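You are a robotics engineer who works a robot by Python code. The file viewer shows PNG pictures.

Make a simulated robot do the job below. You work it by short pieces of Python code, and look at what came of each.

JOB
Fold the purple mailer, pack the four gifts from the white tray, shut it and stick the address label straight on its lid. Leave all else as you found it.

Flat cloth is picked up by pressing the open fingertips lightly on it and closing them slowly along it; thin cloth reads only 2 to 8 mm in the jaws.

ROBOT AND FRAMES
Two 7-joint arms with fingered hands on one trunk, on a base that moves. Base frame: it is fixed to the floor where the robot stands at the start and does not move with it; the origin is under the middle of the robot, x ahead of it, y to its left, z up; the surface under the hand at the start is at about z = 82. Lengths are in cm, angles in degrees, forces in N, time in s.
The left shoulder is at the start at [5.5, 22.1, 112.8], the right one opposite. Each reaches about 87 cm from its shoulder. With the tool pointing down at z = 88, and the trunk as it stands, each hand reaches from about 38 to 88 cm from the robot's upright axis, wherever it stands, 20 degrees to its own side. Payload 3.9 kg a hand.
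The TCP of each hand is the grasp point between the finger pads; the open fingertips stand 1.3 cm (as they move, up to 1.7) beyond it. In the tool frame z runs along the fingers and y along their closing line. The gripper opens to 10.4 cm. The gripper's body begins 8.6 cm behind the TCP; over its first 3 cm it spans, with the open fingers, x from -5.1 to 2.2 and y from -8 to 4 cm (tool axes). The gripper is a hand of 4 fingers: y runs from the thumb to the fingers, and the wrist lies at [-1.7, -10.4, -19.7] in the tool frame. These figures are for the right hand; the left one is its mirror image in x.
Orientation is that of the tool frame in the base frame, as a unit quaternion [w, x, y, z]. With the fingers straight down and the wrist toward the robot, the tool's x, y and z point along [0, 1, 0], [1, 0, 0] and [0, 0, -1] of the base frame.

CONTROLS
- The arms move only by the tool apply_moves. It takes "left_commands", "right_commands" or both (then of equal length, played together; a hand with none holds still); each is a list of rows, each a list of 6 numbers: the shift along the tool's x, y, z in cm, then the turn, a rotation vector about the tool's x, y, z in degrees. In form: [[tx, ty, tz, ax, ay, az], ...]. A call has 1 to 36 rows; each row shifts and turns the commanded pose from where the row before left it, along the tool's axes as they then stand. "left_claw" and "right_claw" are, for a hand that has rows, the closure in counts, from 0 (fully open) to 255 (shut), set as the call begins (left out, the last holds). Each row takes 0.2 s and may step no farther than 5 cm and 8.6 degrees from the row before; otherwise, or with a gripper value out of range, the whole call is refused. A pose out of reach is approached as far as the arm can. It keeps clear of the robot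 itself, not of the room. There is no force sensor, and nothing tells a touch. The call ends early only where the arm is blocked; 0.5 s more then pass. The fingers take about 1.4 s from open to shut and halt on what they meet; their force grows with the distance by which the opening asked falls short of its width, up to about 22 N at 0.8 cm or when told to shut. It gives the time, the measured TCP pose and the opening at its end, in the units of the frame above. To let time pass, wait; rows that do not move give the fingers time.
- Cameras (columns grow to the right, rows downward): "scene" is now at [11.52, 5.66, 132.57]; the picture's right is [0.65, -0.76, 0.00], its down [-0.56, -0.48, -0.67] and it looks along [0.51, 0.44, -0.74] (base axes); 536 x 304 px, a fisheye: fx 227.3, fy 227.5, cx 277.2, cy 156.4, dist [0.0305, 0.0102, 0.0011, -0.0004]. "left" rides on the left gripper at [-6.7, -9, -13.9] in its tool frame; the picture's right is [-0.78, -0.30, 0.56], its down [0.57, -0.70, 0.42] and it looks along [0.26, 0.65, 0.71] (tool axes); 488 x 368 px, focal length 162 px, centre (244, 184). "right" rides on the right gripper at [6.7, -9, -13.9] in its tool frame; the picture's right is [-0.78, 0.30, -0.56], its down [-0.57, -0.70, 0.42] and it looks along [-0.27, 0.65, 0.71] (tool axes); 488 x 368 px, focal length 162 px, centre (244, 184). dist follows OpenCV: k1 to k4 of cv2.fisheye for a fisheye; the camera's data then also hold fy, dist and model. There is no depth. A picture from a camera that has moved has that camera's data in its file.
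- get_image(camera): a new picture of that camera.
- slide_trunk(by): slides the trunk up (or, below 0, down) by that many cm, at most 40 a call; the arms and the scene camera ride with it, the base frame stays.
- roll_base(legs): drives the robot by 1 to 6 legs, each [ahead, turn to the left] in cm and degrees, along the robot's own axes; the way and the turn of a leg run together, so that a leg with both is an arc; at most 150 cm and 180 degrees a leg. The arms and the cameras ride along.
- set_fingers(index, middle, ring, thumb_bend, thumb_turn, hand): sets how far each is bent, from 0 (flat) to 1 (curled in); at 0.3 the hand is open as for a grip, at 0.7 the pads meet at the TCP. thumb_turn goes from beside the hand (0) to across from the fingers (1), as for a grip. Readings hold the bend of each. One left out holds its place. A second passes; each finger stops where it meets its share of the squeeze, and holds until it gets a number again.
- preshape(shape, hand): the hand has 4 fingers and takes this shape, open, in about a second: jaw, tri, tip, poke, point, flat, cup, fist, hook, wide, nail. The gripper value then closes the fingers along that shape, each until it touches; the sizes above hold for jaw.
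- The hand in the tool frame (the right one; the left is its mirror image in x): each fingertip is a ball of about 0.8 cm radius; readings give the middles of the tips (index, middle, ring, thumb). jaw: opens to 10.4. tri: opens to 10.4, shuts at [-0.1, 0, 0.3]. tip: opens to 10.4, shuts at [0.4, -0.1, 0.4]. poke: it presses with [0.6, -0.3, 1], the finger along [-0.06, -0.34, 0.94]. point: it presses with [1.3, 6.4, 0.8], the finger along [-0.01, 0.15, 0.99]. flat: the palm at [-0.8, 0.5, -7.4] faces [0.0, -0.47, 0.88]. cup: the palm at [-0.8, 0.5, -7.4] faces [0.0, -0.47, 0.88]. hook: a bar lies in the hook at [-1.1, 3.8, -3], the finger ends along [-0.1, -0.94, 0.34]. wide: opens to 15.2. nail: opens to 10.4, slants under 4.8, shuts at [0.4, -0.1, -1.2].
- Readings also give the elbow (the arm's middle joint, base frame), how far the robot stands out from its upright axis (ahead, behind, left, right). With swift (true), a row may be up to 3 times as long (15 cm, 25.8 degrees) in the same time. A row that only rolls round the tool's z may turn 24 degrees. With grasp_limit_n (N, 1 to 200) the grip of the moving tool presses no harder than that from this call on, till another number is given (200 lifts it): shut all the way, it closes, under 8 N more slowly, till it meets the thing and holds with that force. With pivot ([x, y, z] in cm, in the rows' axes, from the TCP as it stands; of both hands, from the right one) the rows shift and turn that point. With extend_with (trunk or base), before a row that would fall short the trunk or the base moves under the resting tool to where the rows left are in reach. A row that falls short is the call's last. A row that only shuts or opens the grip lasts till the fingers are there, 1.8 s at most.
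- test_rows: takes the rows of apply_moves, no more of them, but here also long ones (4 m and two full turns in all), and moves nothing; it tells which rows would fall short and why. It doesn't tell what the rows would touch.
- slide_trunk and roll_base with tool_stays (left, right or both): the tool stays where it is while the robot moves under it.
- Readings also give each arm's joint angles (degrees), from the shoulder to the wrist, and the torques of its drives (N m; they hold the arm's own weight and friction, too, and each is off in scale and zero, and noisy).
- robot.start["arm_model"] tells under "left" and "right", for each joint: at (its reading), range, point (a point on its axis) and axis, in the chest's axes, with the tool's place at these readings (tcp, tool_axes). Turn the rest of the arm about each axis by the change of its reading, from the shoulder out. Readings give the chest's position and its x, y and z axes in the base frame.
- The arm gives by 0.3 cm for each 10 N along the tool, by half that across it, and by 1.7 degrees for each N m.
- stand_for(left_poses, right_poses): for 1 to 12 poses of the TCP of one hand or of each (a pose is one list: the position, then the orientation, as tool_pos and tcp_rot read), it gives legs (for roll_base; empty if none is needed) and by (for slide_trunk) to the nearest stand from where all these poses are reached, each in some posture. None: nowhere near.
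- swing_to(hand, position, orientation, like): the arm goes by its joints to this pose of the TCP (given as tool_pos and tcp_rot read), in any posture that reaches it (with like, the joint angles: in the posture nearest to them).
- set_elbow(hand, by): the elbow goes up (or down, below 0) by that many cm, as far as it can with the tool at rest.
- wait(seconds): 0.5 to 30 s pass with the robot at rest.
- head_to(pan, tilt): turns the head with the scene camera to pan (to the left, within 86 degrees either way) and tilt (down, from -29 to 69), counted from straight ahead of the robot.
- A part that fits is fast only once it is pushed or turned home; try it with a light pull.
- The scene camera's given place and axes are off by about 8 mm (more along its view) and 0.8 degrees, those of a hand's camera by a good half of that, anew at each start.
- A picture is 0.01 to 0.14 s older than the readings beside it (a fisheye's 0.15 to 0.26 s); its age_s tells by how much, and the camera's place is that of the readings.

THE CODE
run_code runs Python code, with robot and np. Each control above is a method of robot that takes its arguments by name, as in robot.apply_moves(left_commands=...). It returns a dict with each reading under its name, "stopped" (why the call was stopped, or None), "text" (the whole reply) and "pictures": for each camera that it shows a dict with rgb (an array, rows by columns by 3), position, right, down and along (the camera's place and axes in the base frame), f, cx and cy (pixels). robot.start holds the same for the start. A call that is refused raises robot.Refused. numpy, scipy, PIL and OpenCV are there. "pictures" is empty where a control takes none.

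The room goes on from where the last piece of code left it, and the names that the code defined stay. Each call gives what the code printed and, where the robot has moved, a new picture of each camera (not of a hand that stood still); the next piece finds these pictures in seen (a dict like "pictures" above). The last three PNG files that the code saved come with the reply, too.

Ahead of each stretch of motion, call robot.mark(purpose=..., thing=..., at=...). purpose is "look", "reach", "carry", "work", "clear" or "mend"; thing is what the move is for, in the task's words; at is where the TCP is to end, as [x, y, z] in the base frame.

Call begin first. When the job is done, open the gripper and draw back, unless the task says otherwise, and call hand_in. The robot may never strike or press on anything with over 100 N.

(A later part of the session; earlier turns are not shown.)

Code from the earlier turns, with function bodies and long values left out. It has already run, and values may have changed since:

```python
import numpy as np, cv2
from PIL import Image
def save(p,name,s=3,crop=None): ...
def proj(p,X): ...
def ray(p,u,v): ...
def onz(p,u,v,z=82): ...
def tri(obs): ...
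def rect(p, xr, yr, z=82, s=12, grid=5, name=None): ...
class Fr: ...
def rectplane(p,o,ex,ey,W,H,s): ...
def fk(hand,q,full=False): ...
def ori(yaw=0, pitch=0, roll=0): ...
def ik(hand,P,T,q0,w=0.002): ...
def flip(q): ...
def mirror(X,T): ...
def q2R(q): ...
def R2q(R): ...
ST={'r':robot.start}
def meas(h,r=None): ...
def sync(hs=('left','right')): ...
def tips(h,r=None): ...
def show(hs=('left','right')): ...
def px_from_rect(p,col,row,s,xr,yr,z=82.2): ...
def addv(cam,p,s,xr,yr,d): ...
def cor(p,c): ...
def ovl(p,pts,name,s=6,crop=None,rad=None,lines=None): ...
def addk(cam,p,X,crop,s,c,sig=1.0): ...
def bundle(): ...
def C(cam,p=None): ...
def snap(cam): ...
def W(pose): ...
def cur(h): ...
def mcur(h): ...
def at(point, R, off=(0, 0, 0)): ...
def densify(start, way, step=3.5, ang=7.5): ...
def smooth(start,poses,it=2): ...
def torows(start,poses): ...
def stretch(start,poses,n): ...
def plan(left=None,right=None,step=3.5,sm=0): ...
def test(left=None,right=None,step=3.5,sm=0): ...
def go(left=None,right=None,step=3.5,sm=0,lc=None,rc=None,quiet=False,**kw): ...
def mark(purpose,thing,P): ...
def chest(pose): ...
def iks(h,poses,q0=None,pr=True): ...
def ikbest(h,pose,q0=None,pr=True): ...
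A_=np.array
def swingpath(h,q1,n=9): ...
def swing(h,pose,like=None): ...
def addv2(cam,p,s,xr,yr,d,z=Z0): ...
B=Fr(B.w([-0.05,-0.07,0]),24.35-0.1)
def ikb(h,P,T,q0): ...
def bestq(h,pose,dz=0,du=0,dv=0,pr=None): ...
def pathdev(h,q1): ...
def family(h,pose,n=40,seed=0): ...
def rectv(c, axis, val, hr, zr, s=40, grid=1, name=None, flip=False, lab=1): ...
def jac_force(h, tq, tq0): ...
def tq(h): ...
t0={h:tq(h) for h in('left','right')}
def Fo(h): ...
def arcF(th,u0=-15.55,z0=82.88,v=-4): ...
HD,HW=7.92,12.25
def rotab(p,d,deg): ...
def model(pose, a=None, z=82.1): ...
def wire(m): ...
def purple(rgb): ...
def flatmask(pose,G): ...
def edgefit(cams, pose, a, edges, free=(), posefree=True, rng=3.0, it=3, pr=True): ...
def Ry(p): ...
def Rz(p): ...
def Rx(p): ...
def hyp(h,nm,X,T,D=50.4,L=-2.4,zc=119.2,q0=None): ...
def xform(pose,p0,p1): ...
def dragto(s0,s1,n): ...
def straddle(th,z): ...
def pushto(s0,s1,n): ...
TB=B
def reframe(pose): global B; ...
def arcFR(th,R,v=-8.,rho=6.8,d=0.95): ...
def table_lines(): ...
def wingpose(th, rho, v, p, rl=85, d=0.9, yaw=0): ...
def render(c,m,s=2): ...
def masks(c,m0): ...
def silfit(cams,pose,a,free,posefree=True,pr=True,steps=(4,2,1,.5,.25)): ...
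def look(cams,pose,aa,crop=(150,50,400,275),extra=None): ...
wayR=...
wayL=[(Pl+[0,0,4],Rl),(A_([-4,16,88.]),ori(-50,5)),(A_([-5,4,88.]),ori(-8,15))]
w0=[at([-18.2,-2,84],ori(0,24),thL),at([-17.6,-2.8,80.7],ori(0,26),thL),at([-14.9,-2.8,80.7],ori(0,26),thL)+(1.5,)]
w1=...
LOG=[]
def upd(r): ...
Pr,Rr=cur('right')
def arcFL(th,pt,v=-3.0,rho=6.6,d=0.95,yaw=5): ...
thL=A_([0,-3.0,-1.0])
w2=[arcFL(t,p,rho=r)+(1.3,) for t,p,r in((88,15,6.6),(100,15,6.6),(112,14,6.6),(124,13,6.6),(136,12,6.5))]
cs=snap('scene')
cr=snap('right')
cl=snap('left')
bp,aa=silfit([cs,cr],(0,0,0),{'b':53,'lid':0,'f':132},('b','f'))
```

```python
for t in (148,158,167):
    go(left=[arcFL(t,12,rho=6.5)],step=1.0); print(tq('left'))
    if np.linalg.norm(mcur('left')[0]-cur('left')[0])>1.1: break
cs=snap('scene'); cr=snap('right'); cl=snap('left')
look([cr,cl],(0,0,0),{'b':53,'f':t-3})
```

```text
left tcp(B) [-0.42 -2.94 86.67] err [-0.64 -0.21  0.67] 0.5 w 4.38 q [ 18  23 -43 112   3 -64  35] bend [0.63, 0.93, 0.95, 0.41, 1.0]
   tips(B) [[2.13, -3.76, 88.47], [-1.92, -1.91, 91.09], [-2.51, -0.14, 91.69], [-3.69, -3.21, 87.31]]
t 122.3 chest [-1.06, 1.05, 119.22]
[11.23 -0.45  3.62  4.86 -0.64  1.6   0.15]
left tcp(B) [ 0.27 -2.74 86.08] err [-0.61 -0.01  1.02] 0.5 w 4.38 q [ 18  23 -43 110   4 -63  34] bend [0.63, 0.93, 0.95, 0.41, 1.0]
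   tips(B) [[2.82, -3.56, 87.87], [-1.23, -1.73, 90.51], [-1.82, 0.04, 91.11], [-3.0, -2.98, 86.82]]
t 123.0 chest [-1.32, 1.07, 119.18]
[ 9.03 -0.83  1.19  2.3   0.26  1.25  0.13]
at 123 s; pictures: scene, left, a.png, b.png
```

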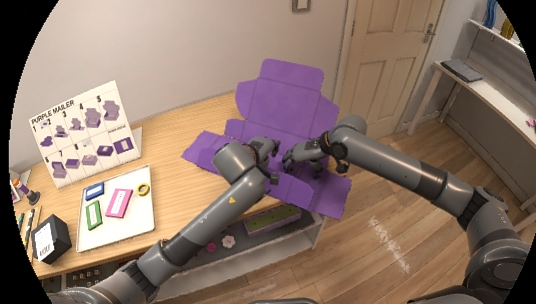

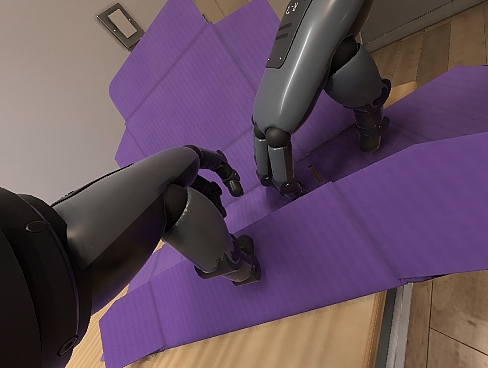

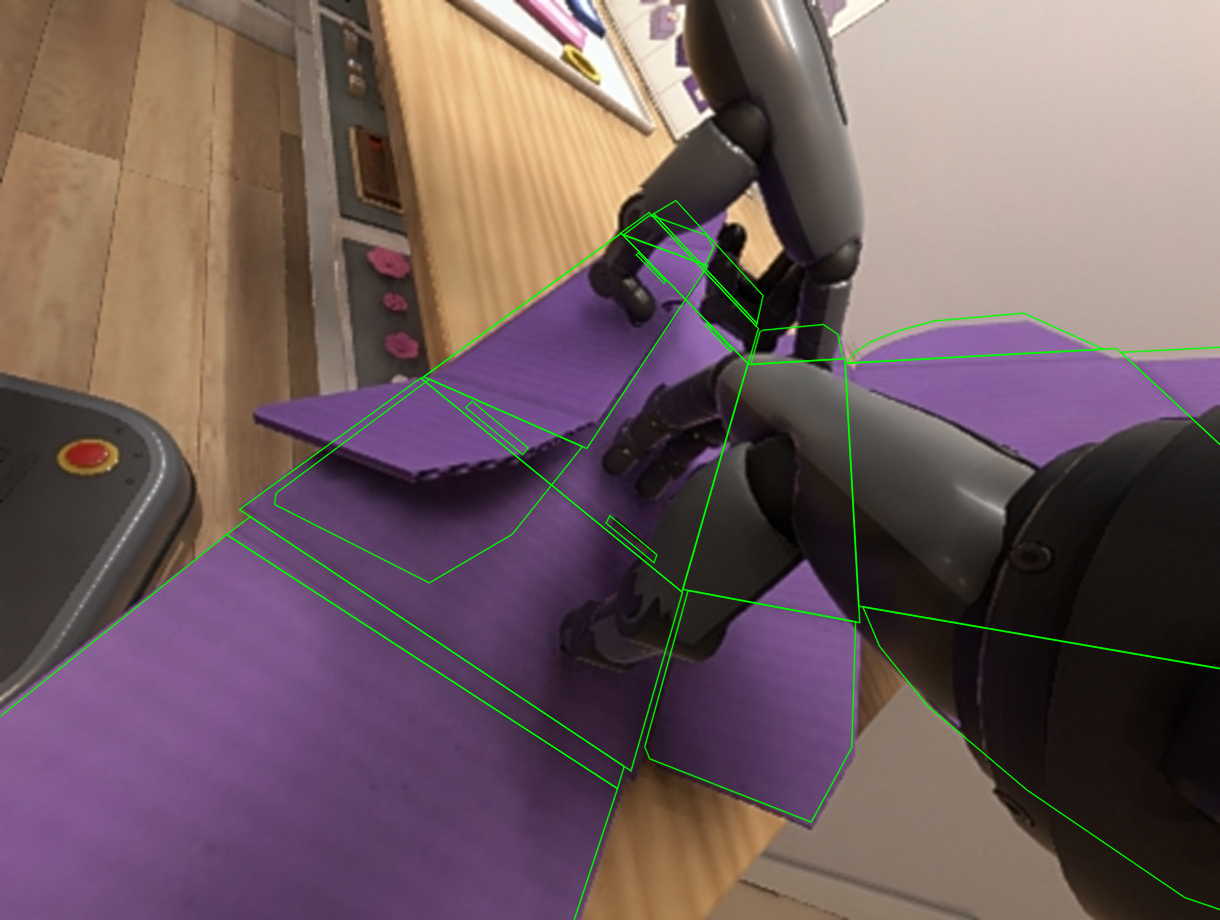

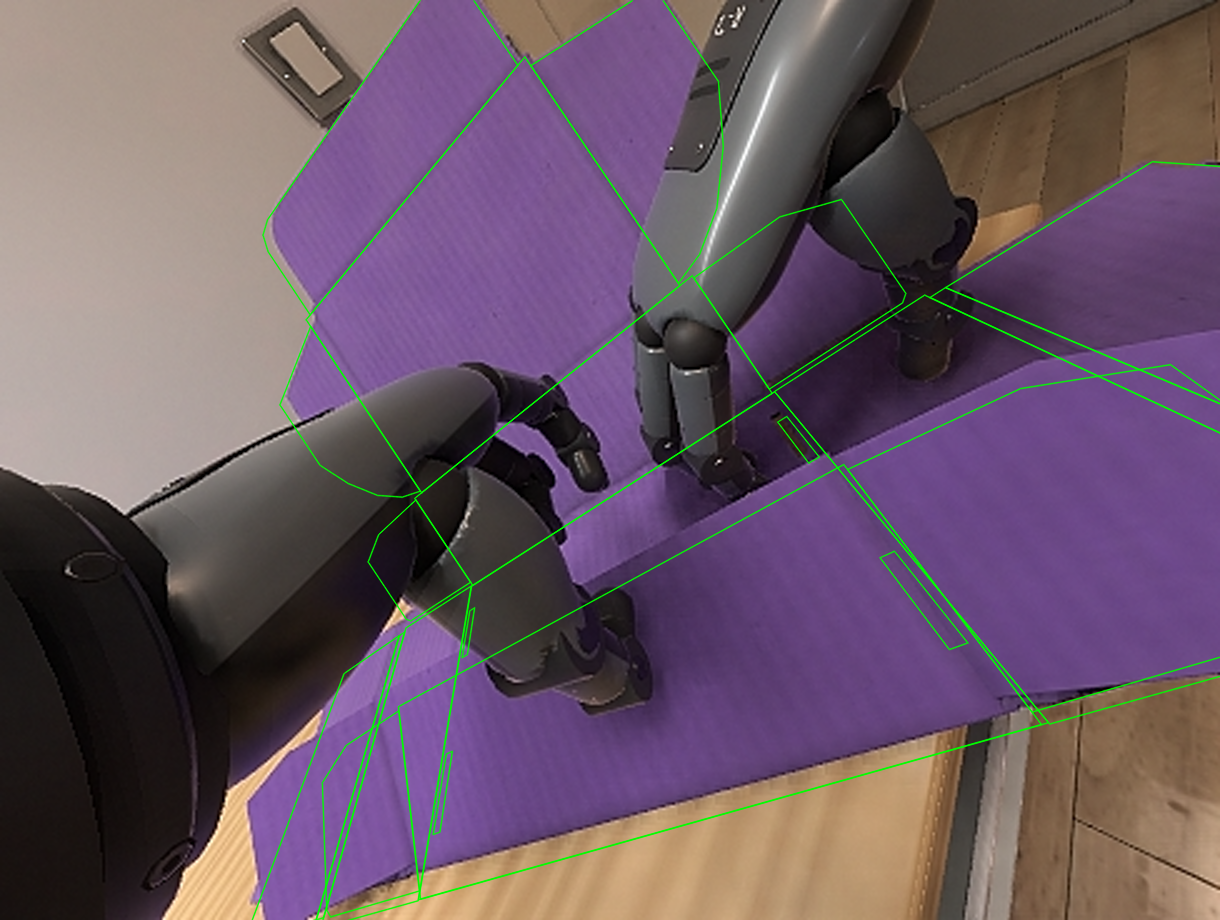

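```python
mark('clear','front wall of the purple mailer',arcFL(55,20)[0])
go(left=[arcFL(t,p,rho=6.6)+(1.8,) for t,p in((140,12),(120,13),(100,15),(85,17),(70,19),(55,21))])
cs=snap('scene'); cr=snap('right'); cl=snap('left')
bp,aa=silfit([cs,cr],(0,0,0),{'b':53,'lid':0,'f':70},('b','f','efR'))
look([cs,cr,cl],bp,aa)
```

```text
left tcp(B) [-9.72 -2.95 87.29] err [-0.38 -0.23  0.19] 0.5 w 4.27 q [ -5  32 -42 130 -11 -53  37] bend [0.63, 0.93, 0.95, 0.42, 1.0]
   tips(B) [[-7.48, -3.77, 89.46], [-11.92, -1.98, 91.42], [-12.62, -0.22, 91.94], [-13.0, -3.3, 87.43]]
t 125.2 chest [-1.03, 1.02, 119.21]
pose [ 0.38  0.19 -0.9 ] {'b': 53.0, 'f': 68.0, 'efR': -4.5} cost 1822
at 125 s; pictures: scene, left, a.png, b.png, c.png
```

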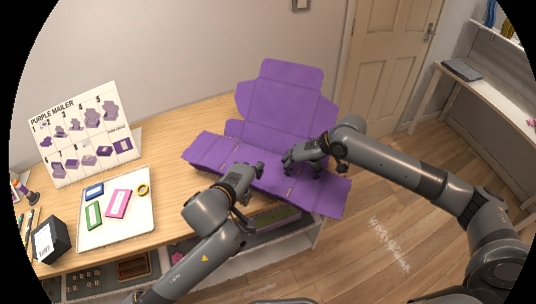

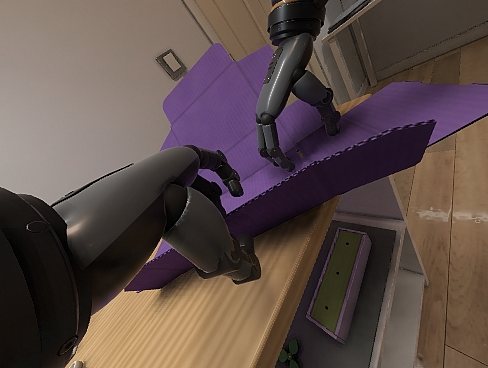

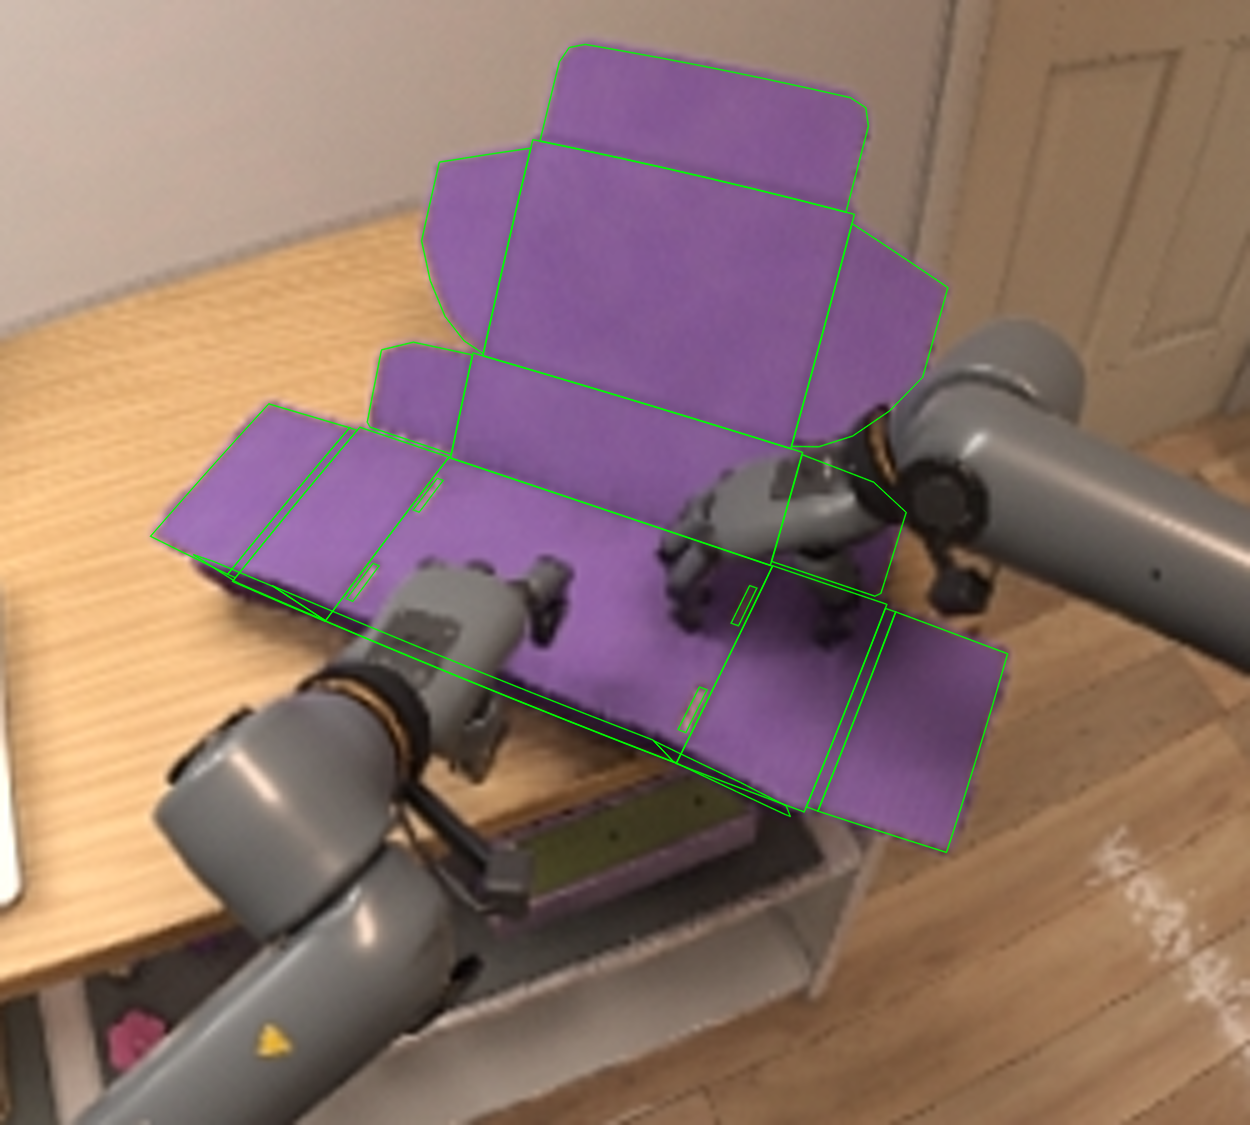

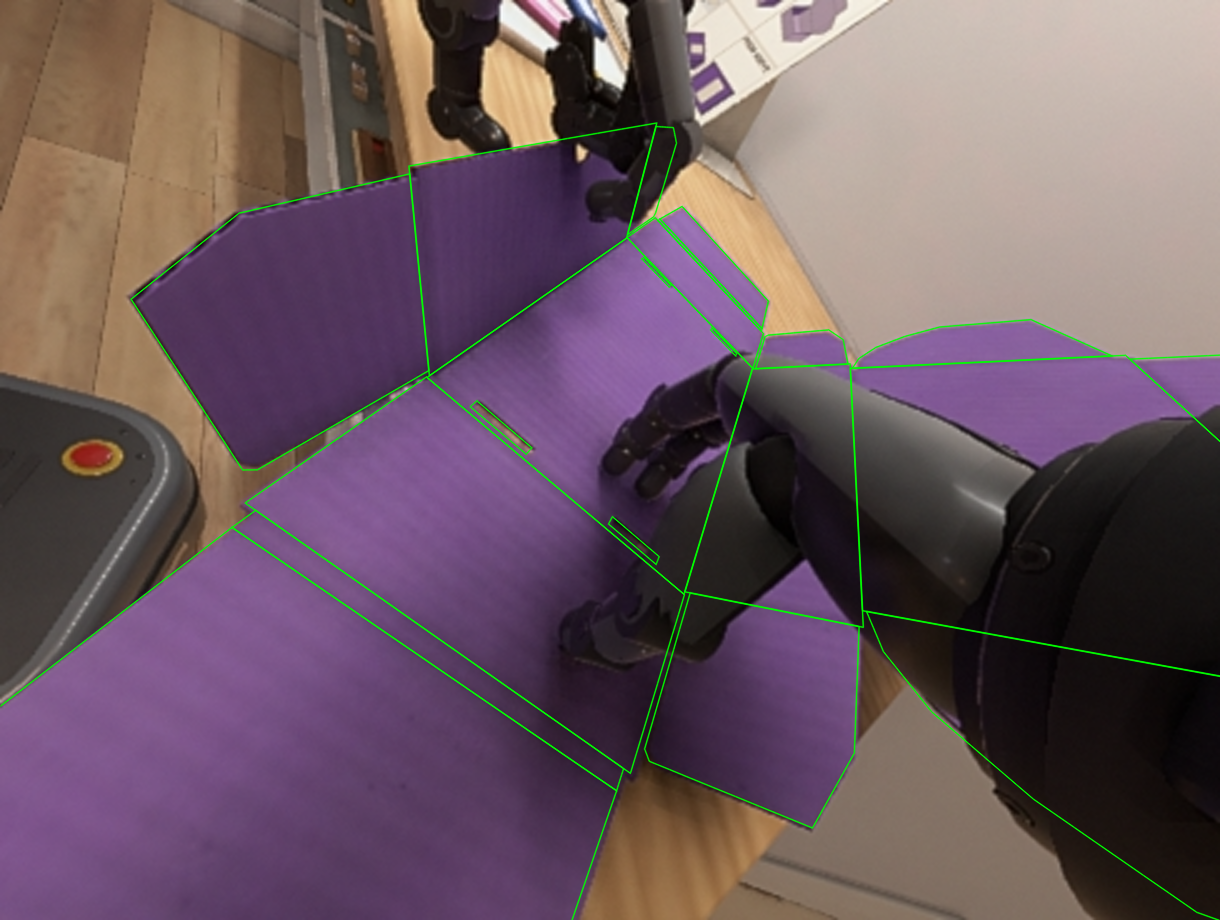

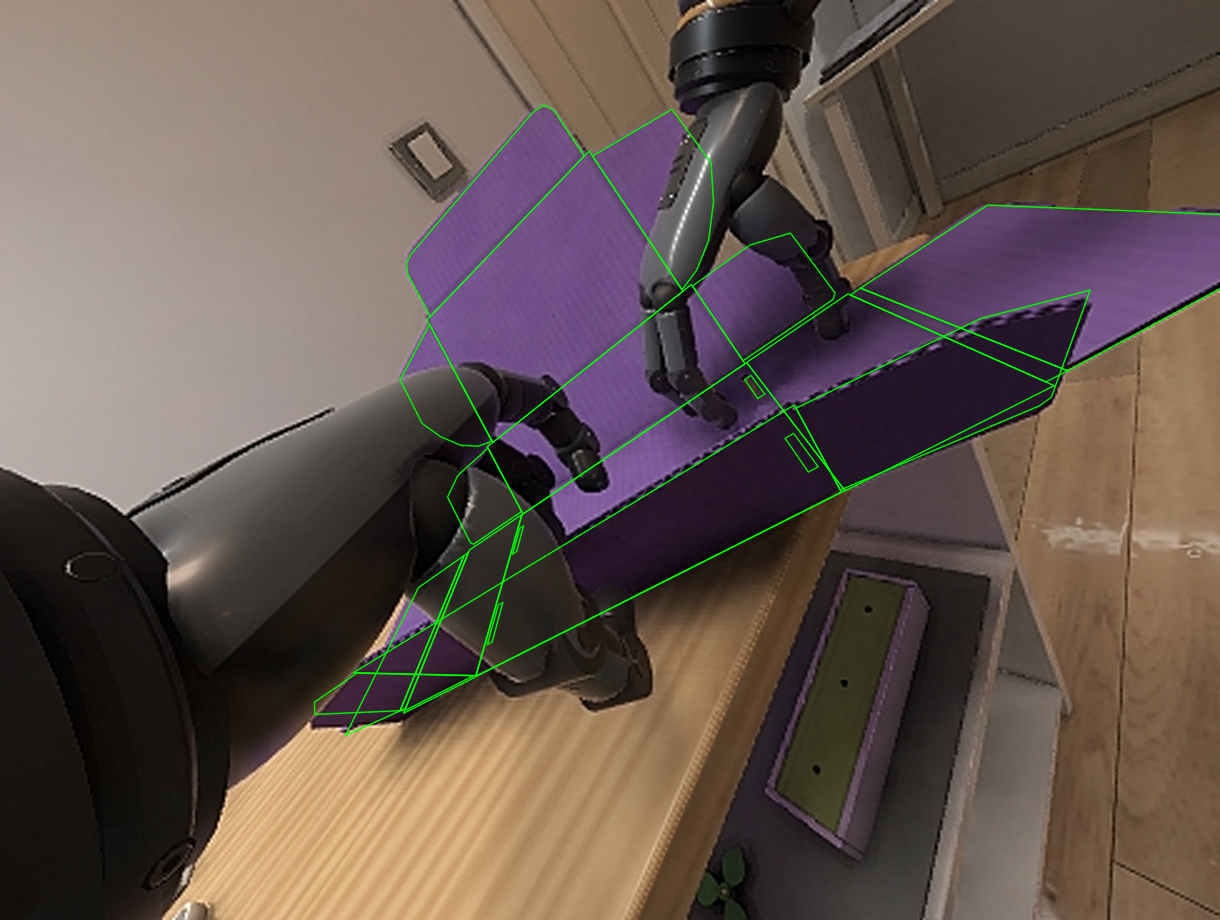

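```python
print(ST['r']['clock'])
ims=[]
for w in (0,6):
    if w: upd(robot.wait(seconds=w))
    c=snap('right'); ims.append(c)
    silfit([c],bp,dict(aa),('b','f','efR'),posefree=False,steps=(1,.5,.25))
d=np.abs(ims[0]['rgb'].astype(int)-ims[1]['rgb']).max(2); save(np.clip(d*3,0,255).astype(np.uint8),'a.png',2)
```

```text
125.2
pose [ 0.38  0.19 -0.9 ] {'b': 53.0, 'f': 68.0, 'efR': -4.5} cost 764
pose [ 0.38  0.19 -0.9 ] {'b': 53.0, 'f': 69.0, 'efR': -5.0} cost 625
at 131 s; pictures: scene, a.png
```

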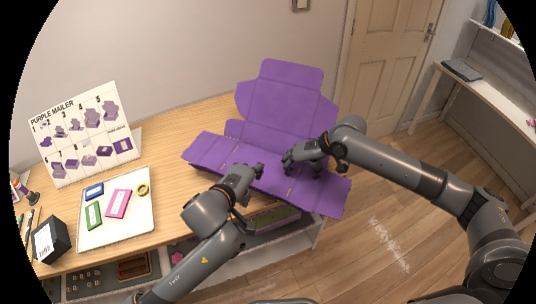

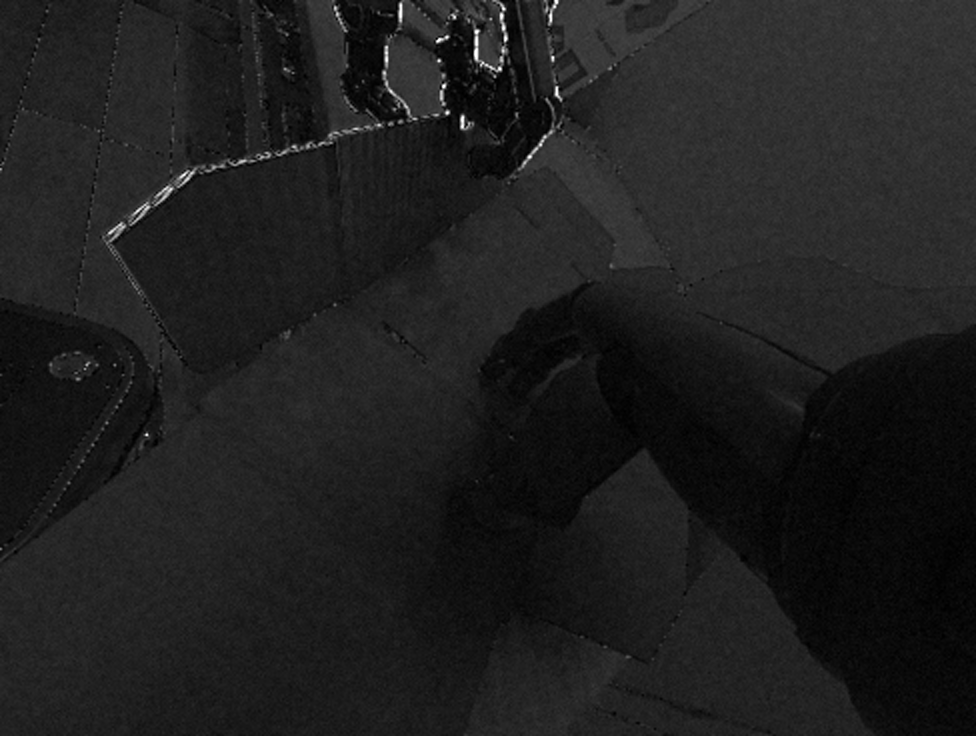

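```python
sync(('left',)); Pl,Rl=cur('left')
mark('clear','front wall of the purple mailer',Pl+[0.5,2,4])
go(left=[(Pl+[0.5,0,2],Rl),(Pl+[0.8,2,4],Rl)],step=2)
cs=snap('scene'); cr=snap('right'); cl=snap('left')
bp,aa=silfit([cs,cr],bp,{'b':53,'lid':0,'f':75},('b','f','efR','efL'))
look([cs,cr,cl],bp,aa)
```

```text
left tcp(B) [-8.58 -0.7  90.91] err [ 0.3   0.27 -0.43] 0.1 w 4.27 q [  1  35 -39 133  -3 -58  36] bend [0.63, 0.93, 0.95, 0.42, 1.0]
   tips(B) [[-6.34, -1.52, 93.08], [-10.73, 0.16, 94.92], [-11.47, 2.03, 95.56], [-11.87, -1.05, 91.06]]
t 133.2 chest [-0.97, 1.17, 119.18]
pose [ 0.38  0.19 -0.9 ] {'b': 53.0, 'f': 70.0, 'efR': -5.5, 'efL': -6.0} cost 2185
at 133 s; pictures: scene, left, a.png, b.png, c.png
```

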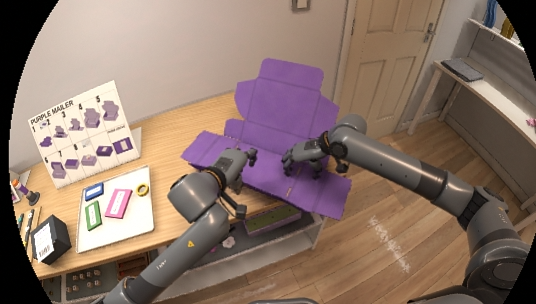

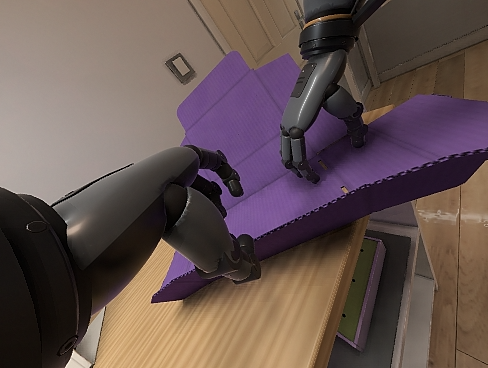

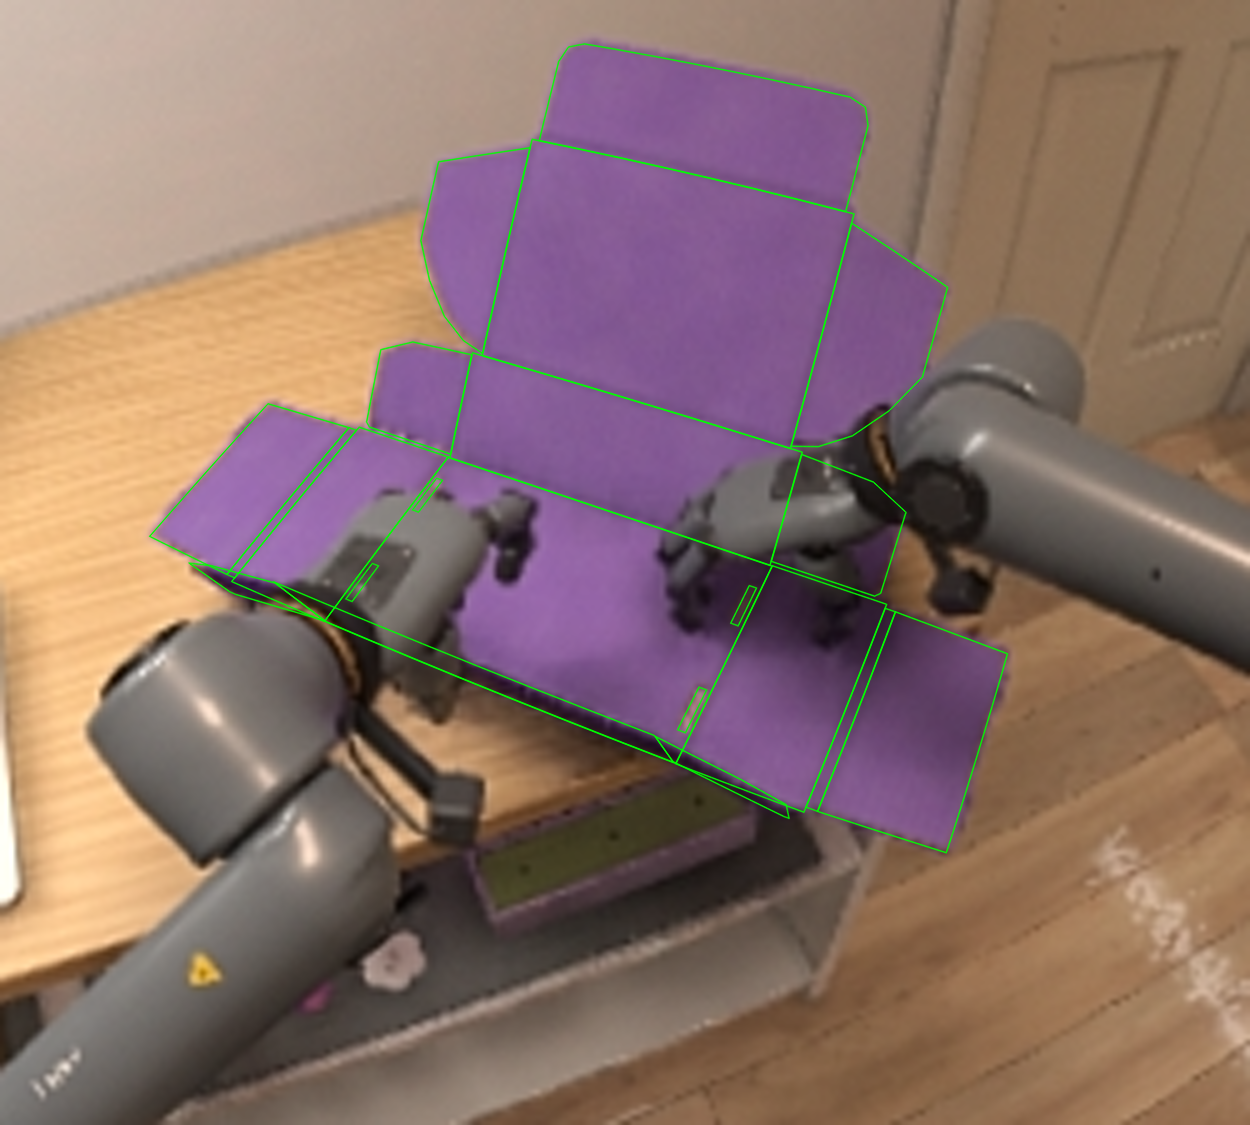

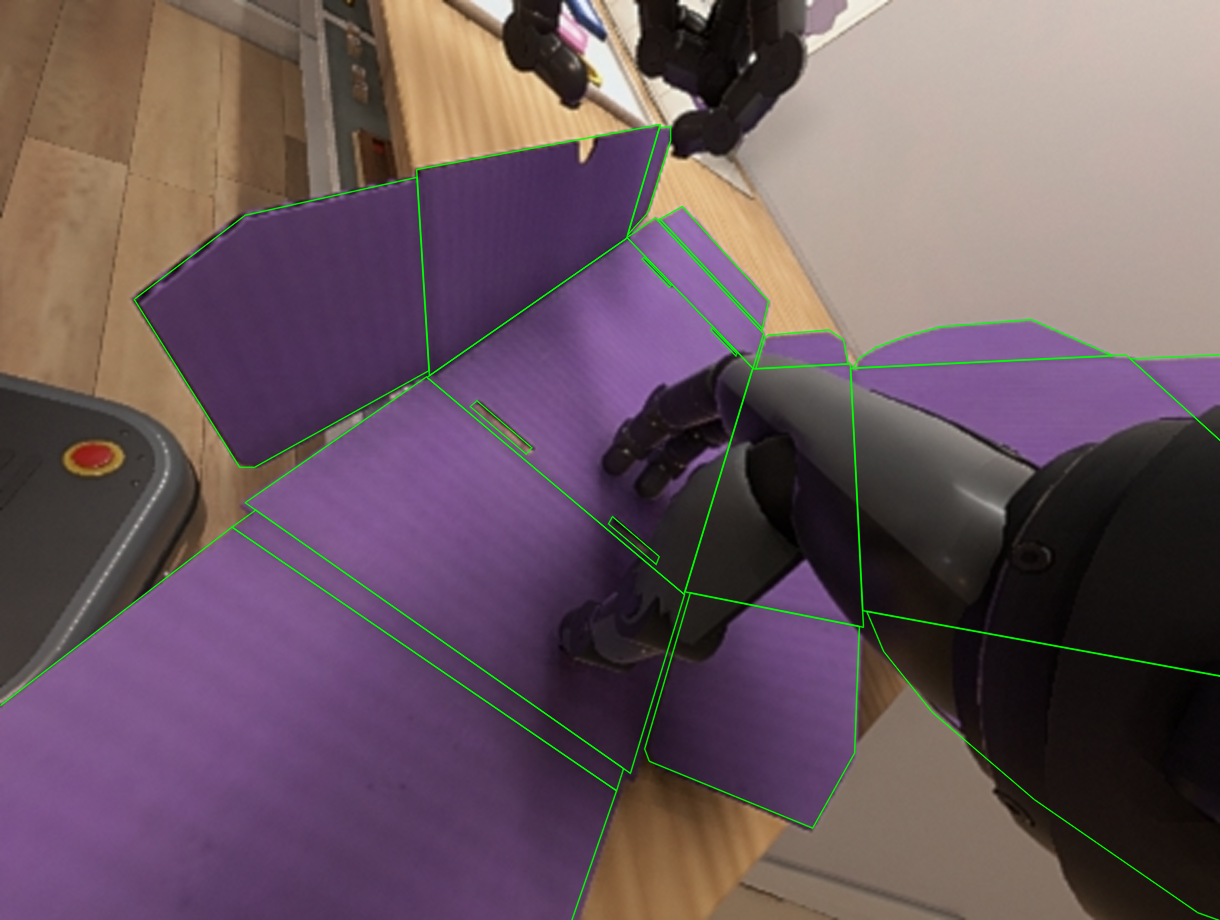

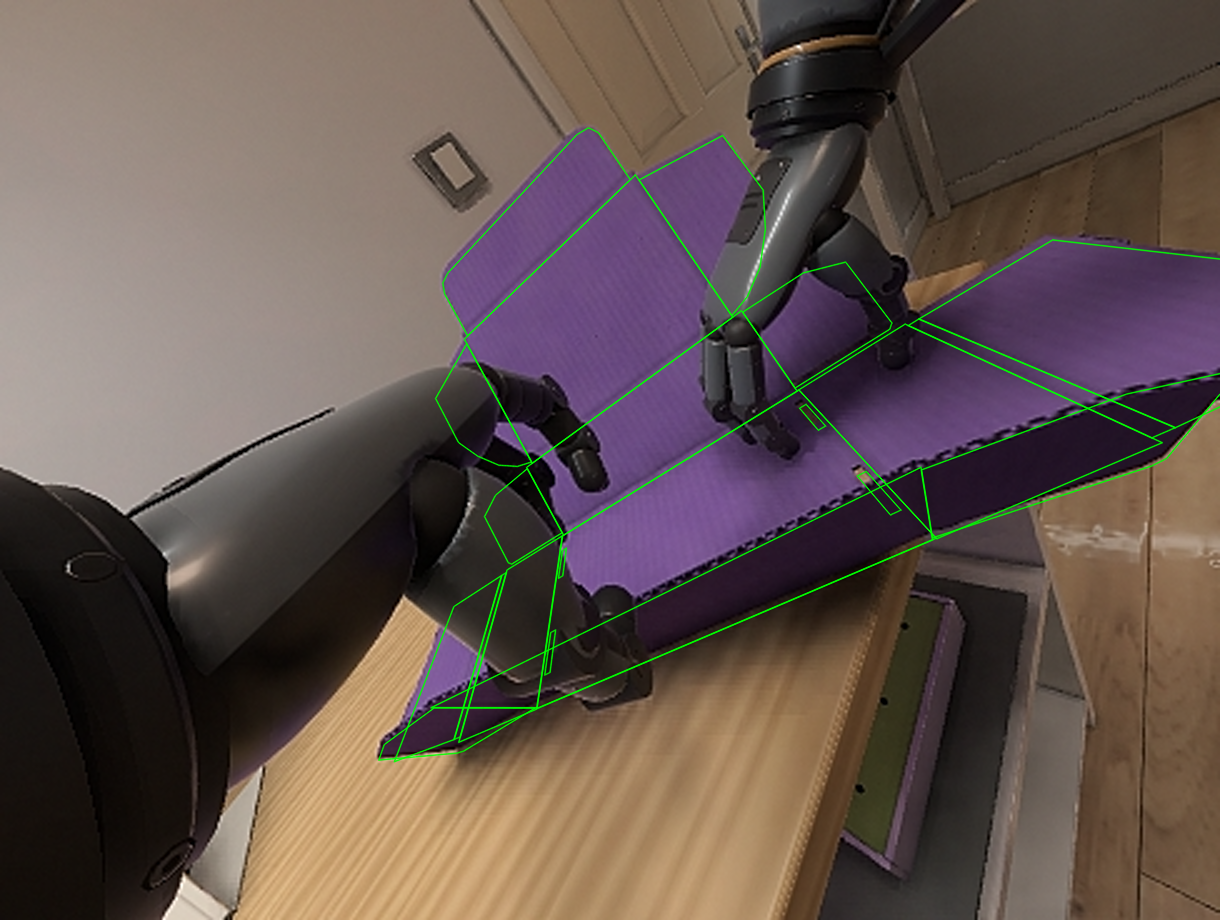

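```python
reframe(bp); sync(('left',)); ANG={'b':53,'f':70,'efR':-5,'efL':-6}
def tpose(): return np.r_[TB.l(B.o)[:2],B.a-TB.a]
def fromtable(p): return np.r_[B.l(TB.w([p[0],p[1],0]))[:2],p[2]+TB.a-B.a]
print(tpose(),TB.l(ST['r']['chest position']))
tgt=fromtable((-6,-8.5,-20)); print(tgt)
Rp=ori(0,20); pin=(A_([-9.95,4,87.6]),Rp)
wayL=[(pin[0]+[-1,0,3],Rp),pin]+[xform(pin,(0,0,0),tgt*s) for s in (.25,.5,.75,1)]
Pr,Rr=cur('right')
def inT(pose): return xform(pose,(0,0,0),tgt)
wayR=[(A_([1,-15,90.]),ori(85,0)),inT((A_([-4,-27,95.]),ori(30,0,35)))]
test(left=wayL); test(right=wayR)
```

```text
[ -4.93  -6.44 -47.55] [-60.64   9.12 119.18]
[ 0.8  -2.18 27.55]
7 rows: every row is in reach
left fingertips at the last pose, as now bent (base frame): [[48.1, 9.9, 89.8], [43.8, 11.7, 91.8], [43.1, 13.5, 92.6], [42.5, 10.5, 87.9]]
9 rows: every row is in reach
right fingertips at the last pose, as now bent (base frame): [[56.9, -16.6, 95.4], [57.9, -18.0, 94.3], [59.1, -19.6, 93.3], [50.7, -22.0, 95.0]]
at 133 s; pictures: scene
```

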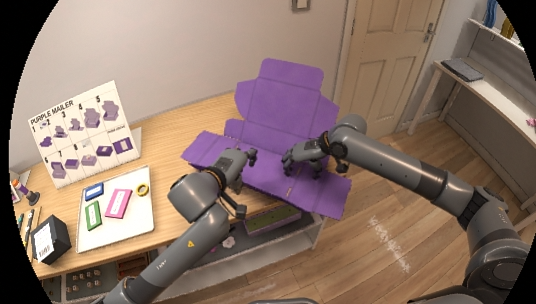

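```python
import inspect
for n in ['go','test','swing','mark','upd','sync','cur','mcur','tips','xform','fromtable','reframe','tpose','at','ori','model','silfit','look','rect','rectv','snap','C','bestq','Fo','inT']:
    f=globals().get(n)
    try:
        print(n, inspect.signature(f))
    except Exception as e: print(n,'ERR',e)
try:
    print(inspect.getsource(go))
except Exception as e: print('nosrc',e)
show()
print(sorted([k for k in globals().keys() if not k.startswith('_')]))
```

```text
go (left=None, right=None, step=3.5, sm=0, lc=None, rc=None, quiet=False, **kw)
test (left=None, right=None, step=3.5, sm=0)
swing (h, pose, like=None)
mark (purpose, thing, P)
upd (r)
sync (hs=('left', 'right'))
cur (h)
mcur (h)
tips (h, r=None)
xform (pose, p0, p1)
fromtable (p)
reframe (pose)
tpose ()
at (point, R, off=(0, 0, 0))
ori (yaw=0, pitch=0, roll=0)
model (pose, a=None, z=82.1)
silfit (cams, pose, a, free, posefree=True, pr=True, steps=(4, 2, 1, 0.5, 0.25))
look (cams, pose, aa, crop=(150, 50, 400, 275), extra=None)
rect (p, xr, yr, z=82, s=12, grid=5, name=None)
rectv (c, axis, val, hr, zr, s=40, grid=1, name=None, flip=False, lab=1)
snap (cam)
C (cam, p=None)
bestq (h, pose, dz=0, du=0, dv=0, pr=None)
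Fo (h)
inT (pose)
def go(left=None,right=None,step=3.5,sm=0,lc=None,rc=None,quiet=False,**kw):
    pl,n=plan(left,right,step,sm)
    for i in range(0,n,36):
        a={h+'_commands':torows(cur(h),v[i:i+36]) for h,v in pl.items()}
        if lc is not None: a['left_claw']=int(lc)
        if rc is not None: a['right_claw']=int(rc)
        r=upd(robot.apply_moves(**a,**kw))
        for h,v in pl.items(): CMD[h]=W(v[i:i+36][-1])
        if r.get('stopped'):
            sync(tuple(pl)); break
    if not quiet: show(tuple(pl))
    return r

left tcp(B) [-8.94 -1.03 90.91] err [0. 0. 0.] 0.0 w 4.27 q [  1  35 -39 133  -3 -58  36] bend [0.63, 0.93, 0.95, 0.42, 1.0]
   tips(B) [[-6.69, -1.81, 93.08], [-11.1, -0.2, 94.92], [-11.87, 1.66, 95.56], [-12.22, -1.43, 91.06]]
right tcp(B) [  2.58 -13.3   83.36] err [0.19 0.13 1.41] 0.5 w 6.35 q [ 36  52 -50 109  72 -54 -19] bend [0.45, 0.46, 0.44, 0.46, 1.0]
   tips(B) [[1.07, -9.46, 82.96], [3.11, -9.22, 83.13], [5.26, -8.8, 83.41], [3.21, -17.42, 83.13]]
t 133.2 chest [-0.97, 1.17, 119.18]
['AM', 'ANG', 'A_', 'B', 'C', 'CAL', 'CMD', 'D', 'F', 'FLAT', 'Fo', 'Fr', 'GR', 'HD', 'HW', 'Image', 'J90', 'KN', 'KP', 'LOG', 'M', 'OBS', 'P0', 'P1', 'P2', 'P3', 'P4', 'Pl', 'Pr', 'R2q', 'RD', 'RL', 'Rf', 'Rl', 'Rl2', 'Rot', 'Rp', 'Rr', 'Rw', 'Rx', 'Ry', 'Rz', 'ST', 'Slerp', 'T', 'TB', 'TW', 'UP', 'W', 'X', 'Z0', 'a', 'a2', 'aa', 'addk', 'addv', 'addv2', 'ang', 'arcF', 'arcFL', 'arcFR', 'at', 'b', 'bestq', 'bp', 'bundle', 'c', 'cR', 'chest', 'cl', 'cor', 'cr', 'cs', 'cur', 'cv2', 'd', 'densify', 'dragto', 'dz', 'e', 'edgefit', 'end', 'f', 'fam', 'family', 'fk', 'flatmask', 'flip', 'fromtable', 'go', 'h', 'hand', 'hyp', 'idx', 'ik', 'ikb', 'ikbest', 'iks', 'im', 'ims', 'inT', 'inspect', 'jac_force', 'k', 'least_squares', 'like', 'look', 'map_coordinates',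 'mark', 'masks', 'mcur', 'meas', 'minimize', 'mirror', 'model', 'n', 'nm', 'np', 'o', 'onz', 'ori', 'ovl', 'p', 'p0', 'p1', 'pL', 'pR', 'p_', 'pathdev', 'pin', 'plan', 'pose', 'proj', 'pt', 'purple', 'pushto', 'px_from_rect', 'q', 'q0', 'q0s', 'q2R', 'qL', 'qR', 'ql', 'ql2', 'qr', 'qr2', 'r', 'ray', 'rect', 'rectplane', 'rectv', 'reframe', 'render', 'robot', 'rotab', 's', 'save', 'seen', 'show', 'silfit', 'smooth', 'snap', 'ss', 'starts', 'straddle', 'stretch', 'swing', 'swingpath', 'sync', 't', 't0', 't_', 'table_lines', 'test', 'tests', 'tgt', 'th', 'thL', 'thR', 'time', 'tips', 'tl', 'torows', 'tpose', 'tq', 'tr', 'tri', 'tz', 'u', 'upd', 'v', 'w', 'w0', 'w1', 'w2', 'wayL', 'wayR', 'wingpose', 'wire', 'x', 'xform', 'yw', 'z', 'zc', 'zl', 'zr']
at 133 s; pictures: none, as the robot has not moved
```

```python
cs=snap('scene'); cr=snap('right'); cl=snap('left')
for n,c in (('s',cs),('r',cr),('l',cl)):
    im=Image.fromarray(c['rgb']); im=im.resize((im.width*2,im.height*2),Image.LANCZOS); im.save(f'/tmp/{n}.png') if False else save(np.array(im),n+'.png') if False else im.save(n+'.png')
print(wayL); print(wayR); print(tgt)
```

```text
[(array([-10.95,   4.  ,  90.6 ]), array([[ 0.  ,  0.94,  0.34],
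       [ 1.  ,  0.  ,  0.  ],
       [ 0.  ,  0.34, -0.94]])), (array([-9.95,  4.  , 87.6 ]), array([[ 0.  ,  0.94,  0.34],
       [ 1.  ,  0.  ,  0.  ],
       [ 0.  ,  0.34, -0.94]])), (array([-10.16,   2.23,  87.6 ]), array([[-0.12,  0.93,  0.34],
       [ 0.99,  0.11,  0.04],
       [ 0.  ,  0.34, -0.94]])), (array([-10.22,   0.42,  87.6 ]), array([[-0.24,  0.91,  0.33],
       [ 0.97,  0.22,  0.08],
       [ 0.  ,  0.34, -0.94]])), (array([-10.12,  -1.41,  87.6 ]), array([[-0.35,  0.88,  0.32],
       [ 0.94,  0.33,  0.12],
       [ 0.  ,  0.34, -0.94]])), (array([-9.87, -3.24, 87.6 ]), array([[-0.46,  0.83,  0.3 ],
       [ 0.89,  0.43,  0.16],
       [ 0.  ,  0.34, -0.94]]))]
[(array([  1., -15.,  90.]), array([[-1.  ,  0.09,  0.  ],
       [ 0.09,  1.  ,  0.  ],
       [ 0.  ,  0.  , -1.  ]])), (array([  9.74, -27.97,  95.  ]), array([[-0.69,  0.54, -0.48],
       [ 0.44,  0.84,  0.31],
       [ 0.57,  0.  , -0.82]]))]
[ 0.8  -2.18 27.55]
at 133 s; pictures: s.png, r.png, l.png
```

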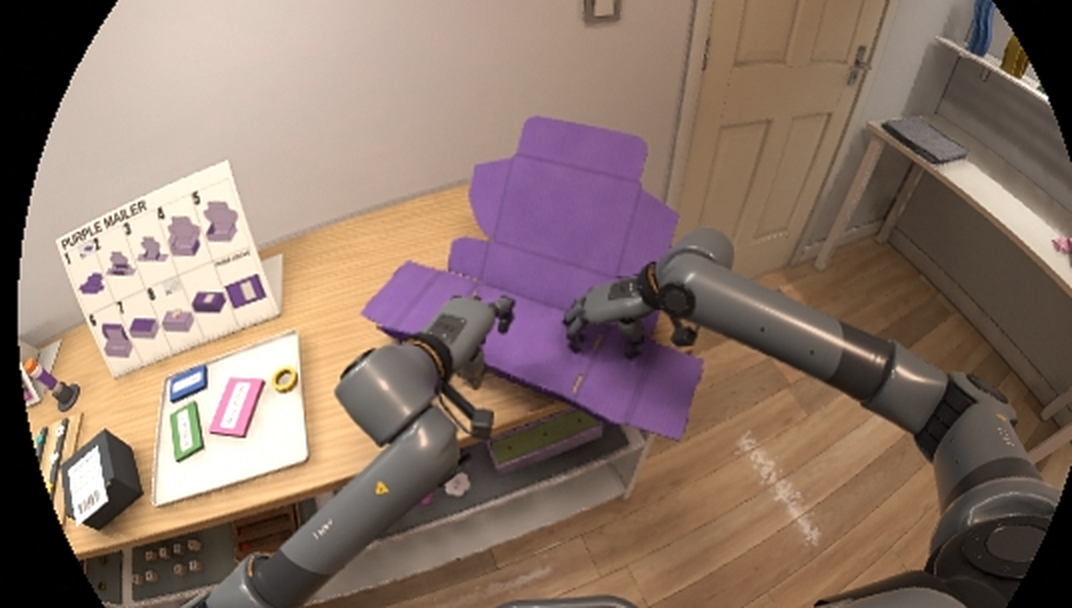

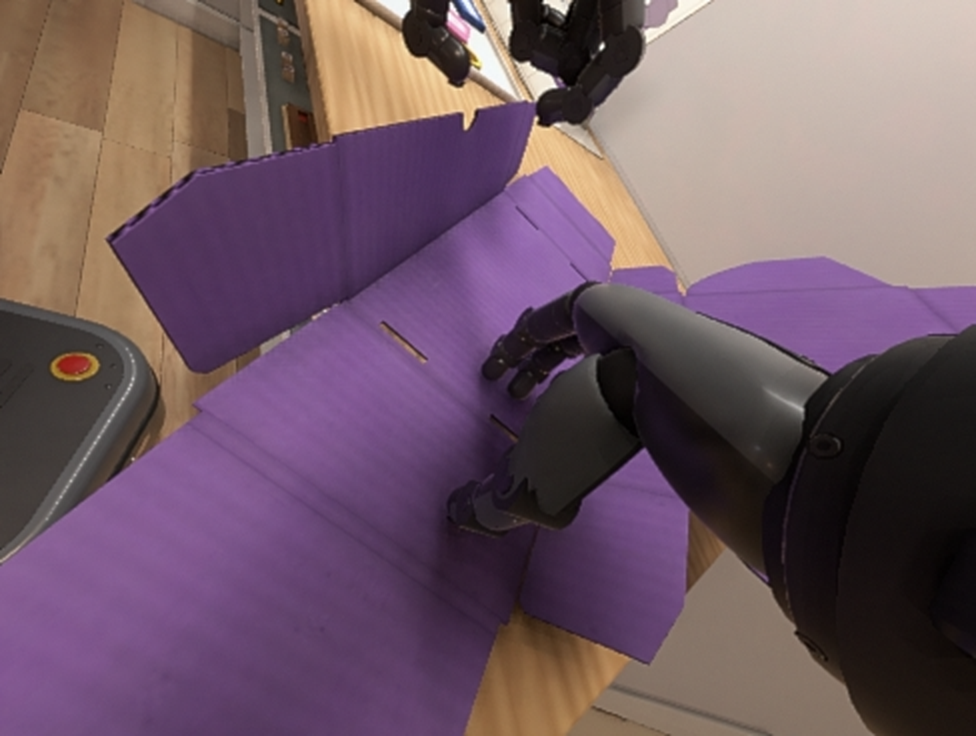

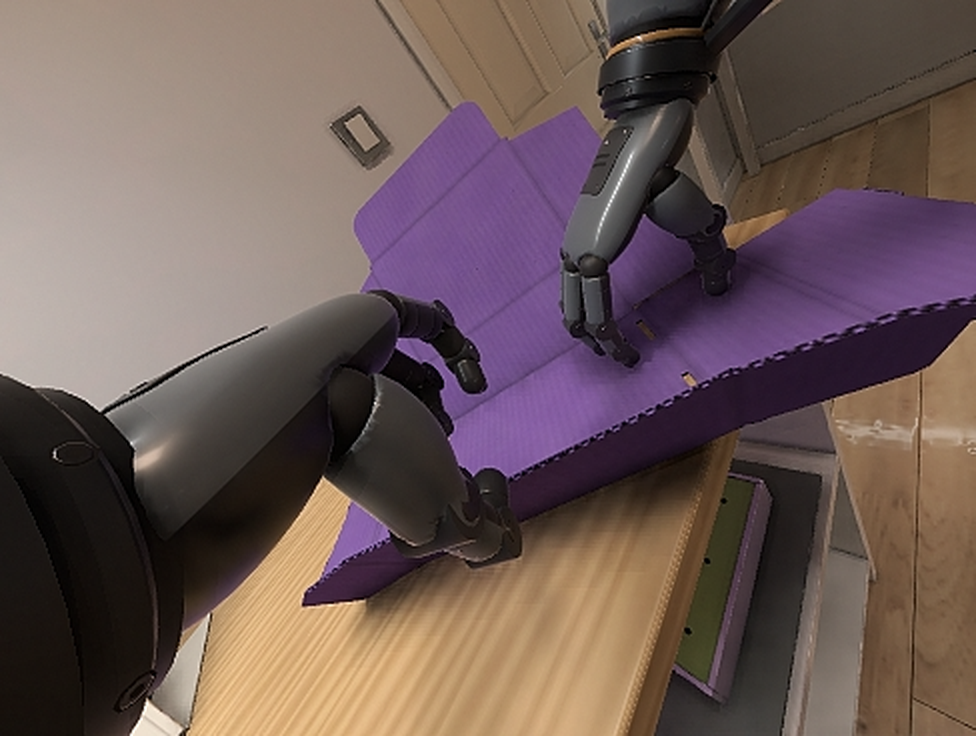

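```python
mark('reach','purple mailer front wall',pin[0])
upd(robot.preshape(shape='jaw',hand='left'))
go(left=[(A_([-10.2,3,89.6]),ori(2,20)),pin],lc=130,step=3,quiet=True)
show(('left',))
mark('carry','purple mailer',wayL[-1][0])
go(left=[pin]*4,right=[(A_([2.2,-13.6,85]),cur('right')[1]),(A_([1.5,-14.5,90.5]),ori(88,0))],lc=255,quiet=True)
show()
cs=snap('scene'); cr=snap('right'); cl=snap('left')
print(ST['r']['left_gripper_width'])
```

```text
left tcp(B) [-10.03   4.01  87.65] err [-0.08  0.01  0.05] 0.3 w 5.57 q [ -1  45 -32 130  13 -46  28] bend [0.5, 0.49, 0.5, 0.47, 1.0]
   tips(B) [[-6.69, 3.02, 88.41], [-6.56, 5.13, 88.43], [-6.79, 7.19, 88.74], [-13.46, 4.06, 86.11]]
t 135.3 chest [-0.97, 1.18, 119.18]
left tcp(B) [-9.97  3.9  87.73] err [-0.02 -0.1   0.13] 0.3 w 0.0 q [ -2  45 -32 130  13 -46  28] bend [0.69, 0.7, 0.71, 0.7, 1.0]
   tips(B) [[-9.32, 3.21, 87.41], [-9.23, 4.94, 87.58], [-9.48, 6.9, 87.78], [-10.89, 3.88, 86.92]]
right tcp(B) [  1.54 -14.63  90.66] err [ 0.04 -0.13  0.16] 0.4 w 6.48 q [ 35  58 -44 121  67 -59  -1] bend [0.44, 0.44, 0.44, 0.45, 0.99]
   tips(B) [[0.54, -10.53, 90.25], [2.78, -10.44, 90.23], [5.02, -10.54, 90.64], [1.39, -18.82, 90.38]]
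t 137.4 chest [-0.66, 1.03, 119.21]
0.0
at 137 s; pictures: scene, right, left
```

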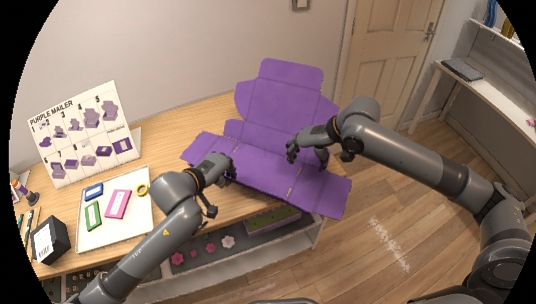

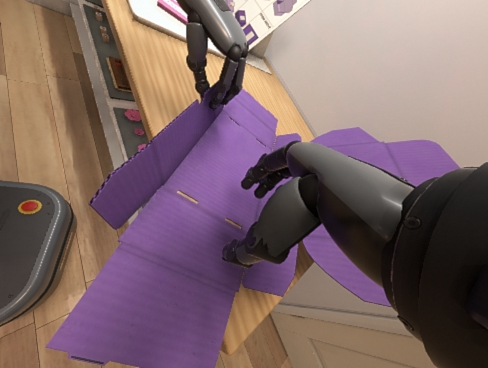

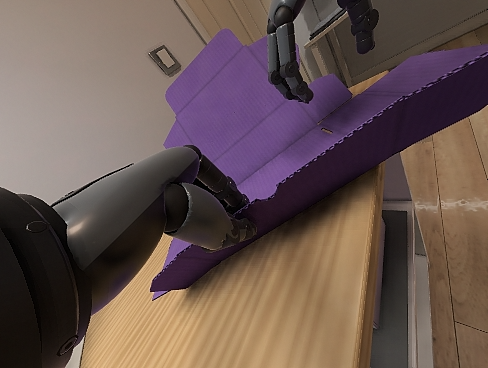

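```python
go(left=wayL[2:],right=[(A_([3,-20,94]),ori(70,0,12)),wayR[1]],sm=1)
cs=snap('scene'); cr=snap('right'); cl=snap('left')
bp,aa=silfit([cs,cr],tgt,ANG,['b','f','lid'])
look([cs,cr,cl],bp,aa,extra=table_lines())
```

```text
left tcp(B) [-10.09  -3.35  87.59] err [-0.22 -0.11 -0.01] 0.5 w 0.0 q [ -6  17 -46 125 -34 -69  49] bend [0.7, 0.71, 0.71, 0.7, 1.0]
   tips(B) [[-9.23, -3.69, 87.45], [-10.08, -2.07, 87.46], [-11.11, -0.52, 87.72], [-10.87, -3.6, 86.94]]
right tcp(B) [  9.76 -28.    95.14] err [ 0.02 -0.03  0.14] 0.1 w 6.48 q [ 17  71 -16 106 109 -61   0] bend [0.44, 0.44, 0.44, 0.45, 0.99]
   tips(B) [[10.98, -23.95, 95.45], [12.6, -24.8, 94.15], [14.33, -25.95, 93.2], [7.34, -31.43, 94.93]]
t 139.5 chest [-0.6, 1.11, 119.16]
pose [ 0.67 -2.37 26.35] {'b': 52.0, 'f': 68.0, 'lid': -0.1} cost 1840
at 139 s; pictures: scene, right, left, a.png, b.png, c.png
```

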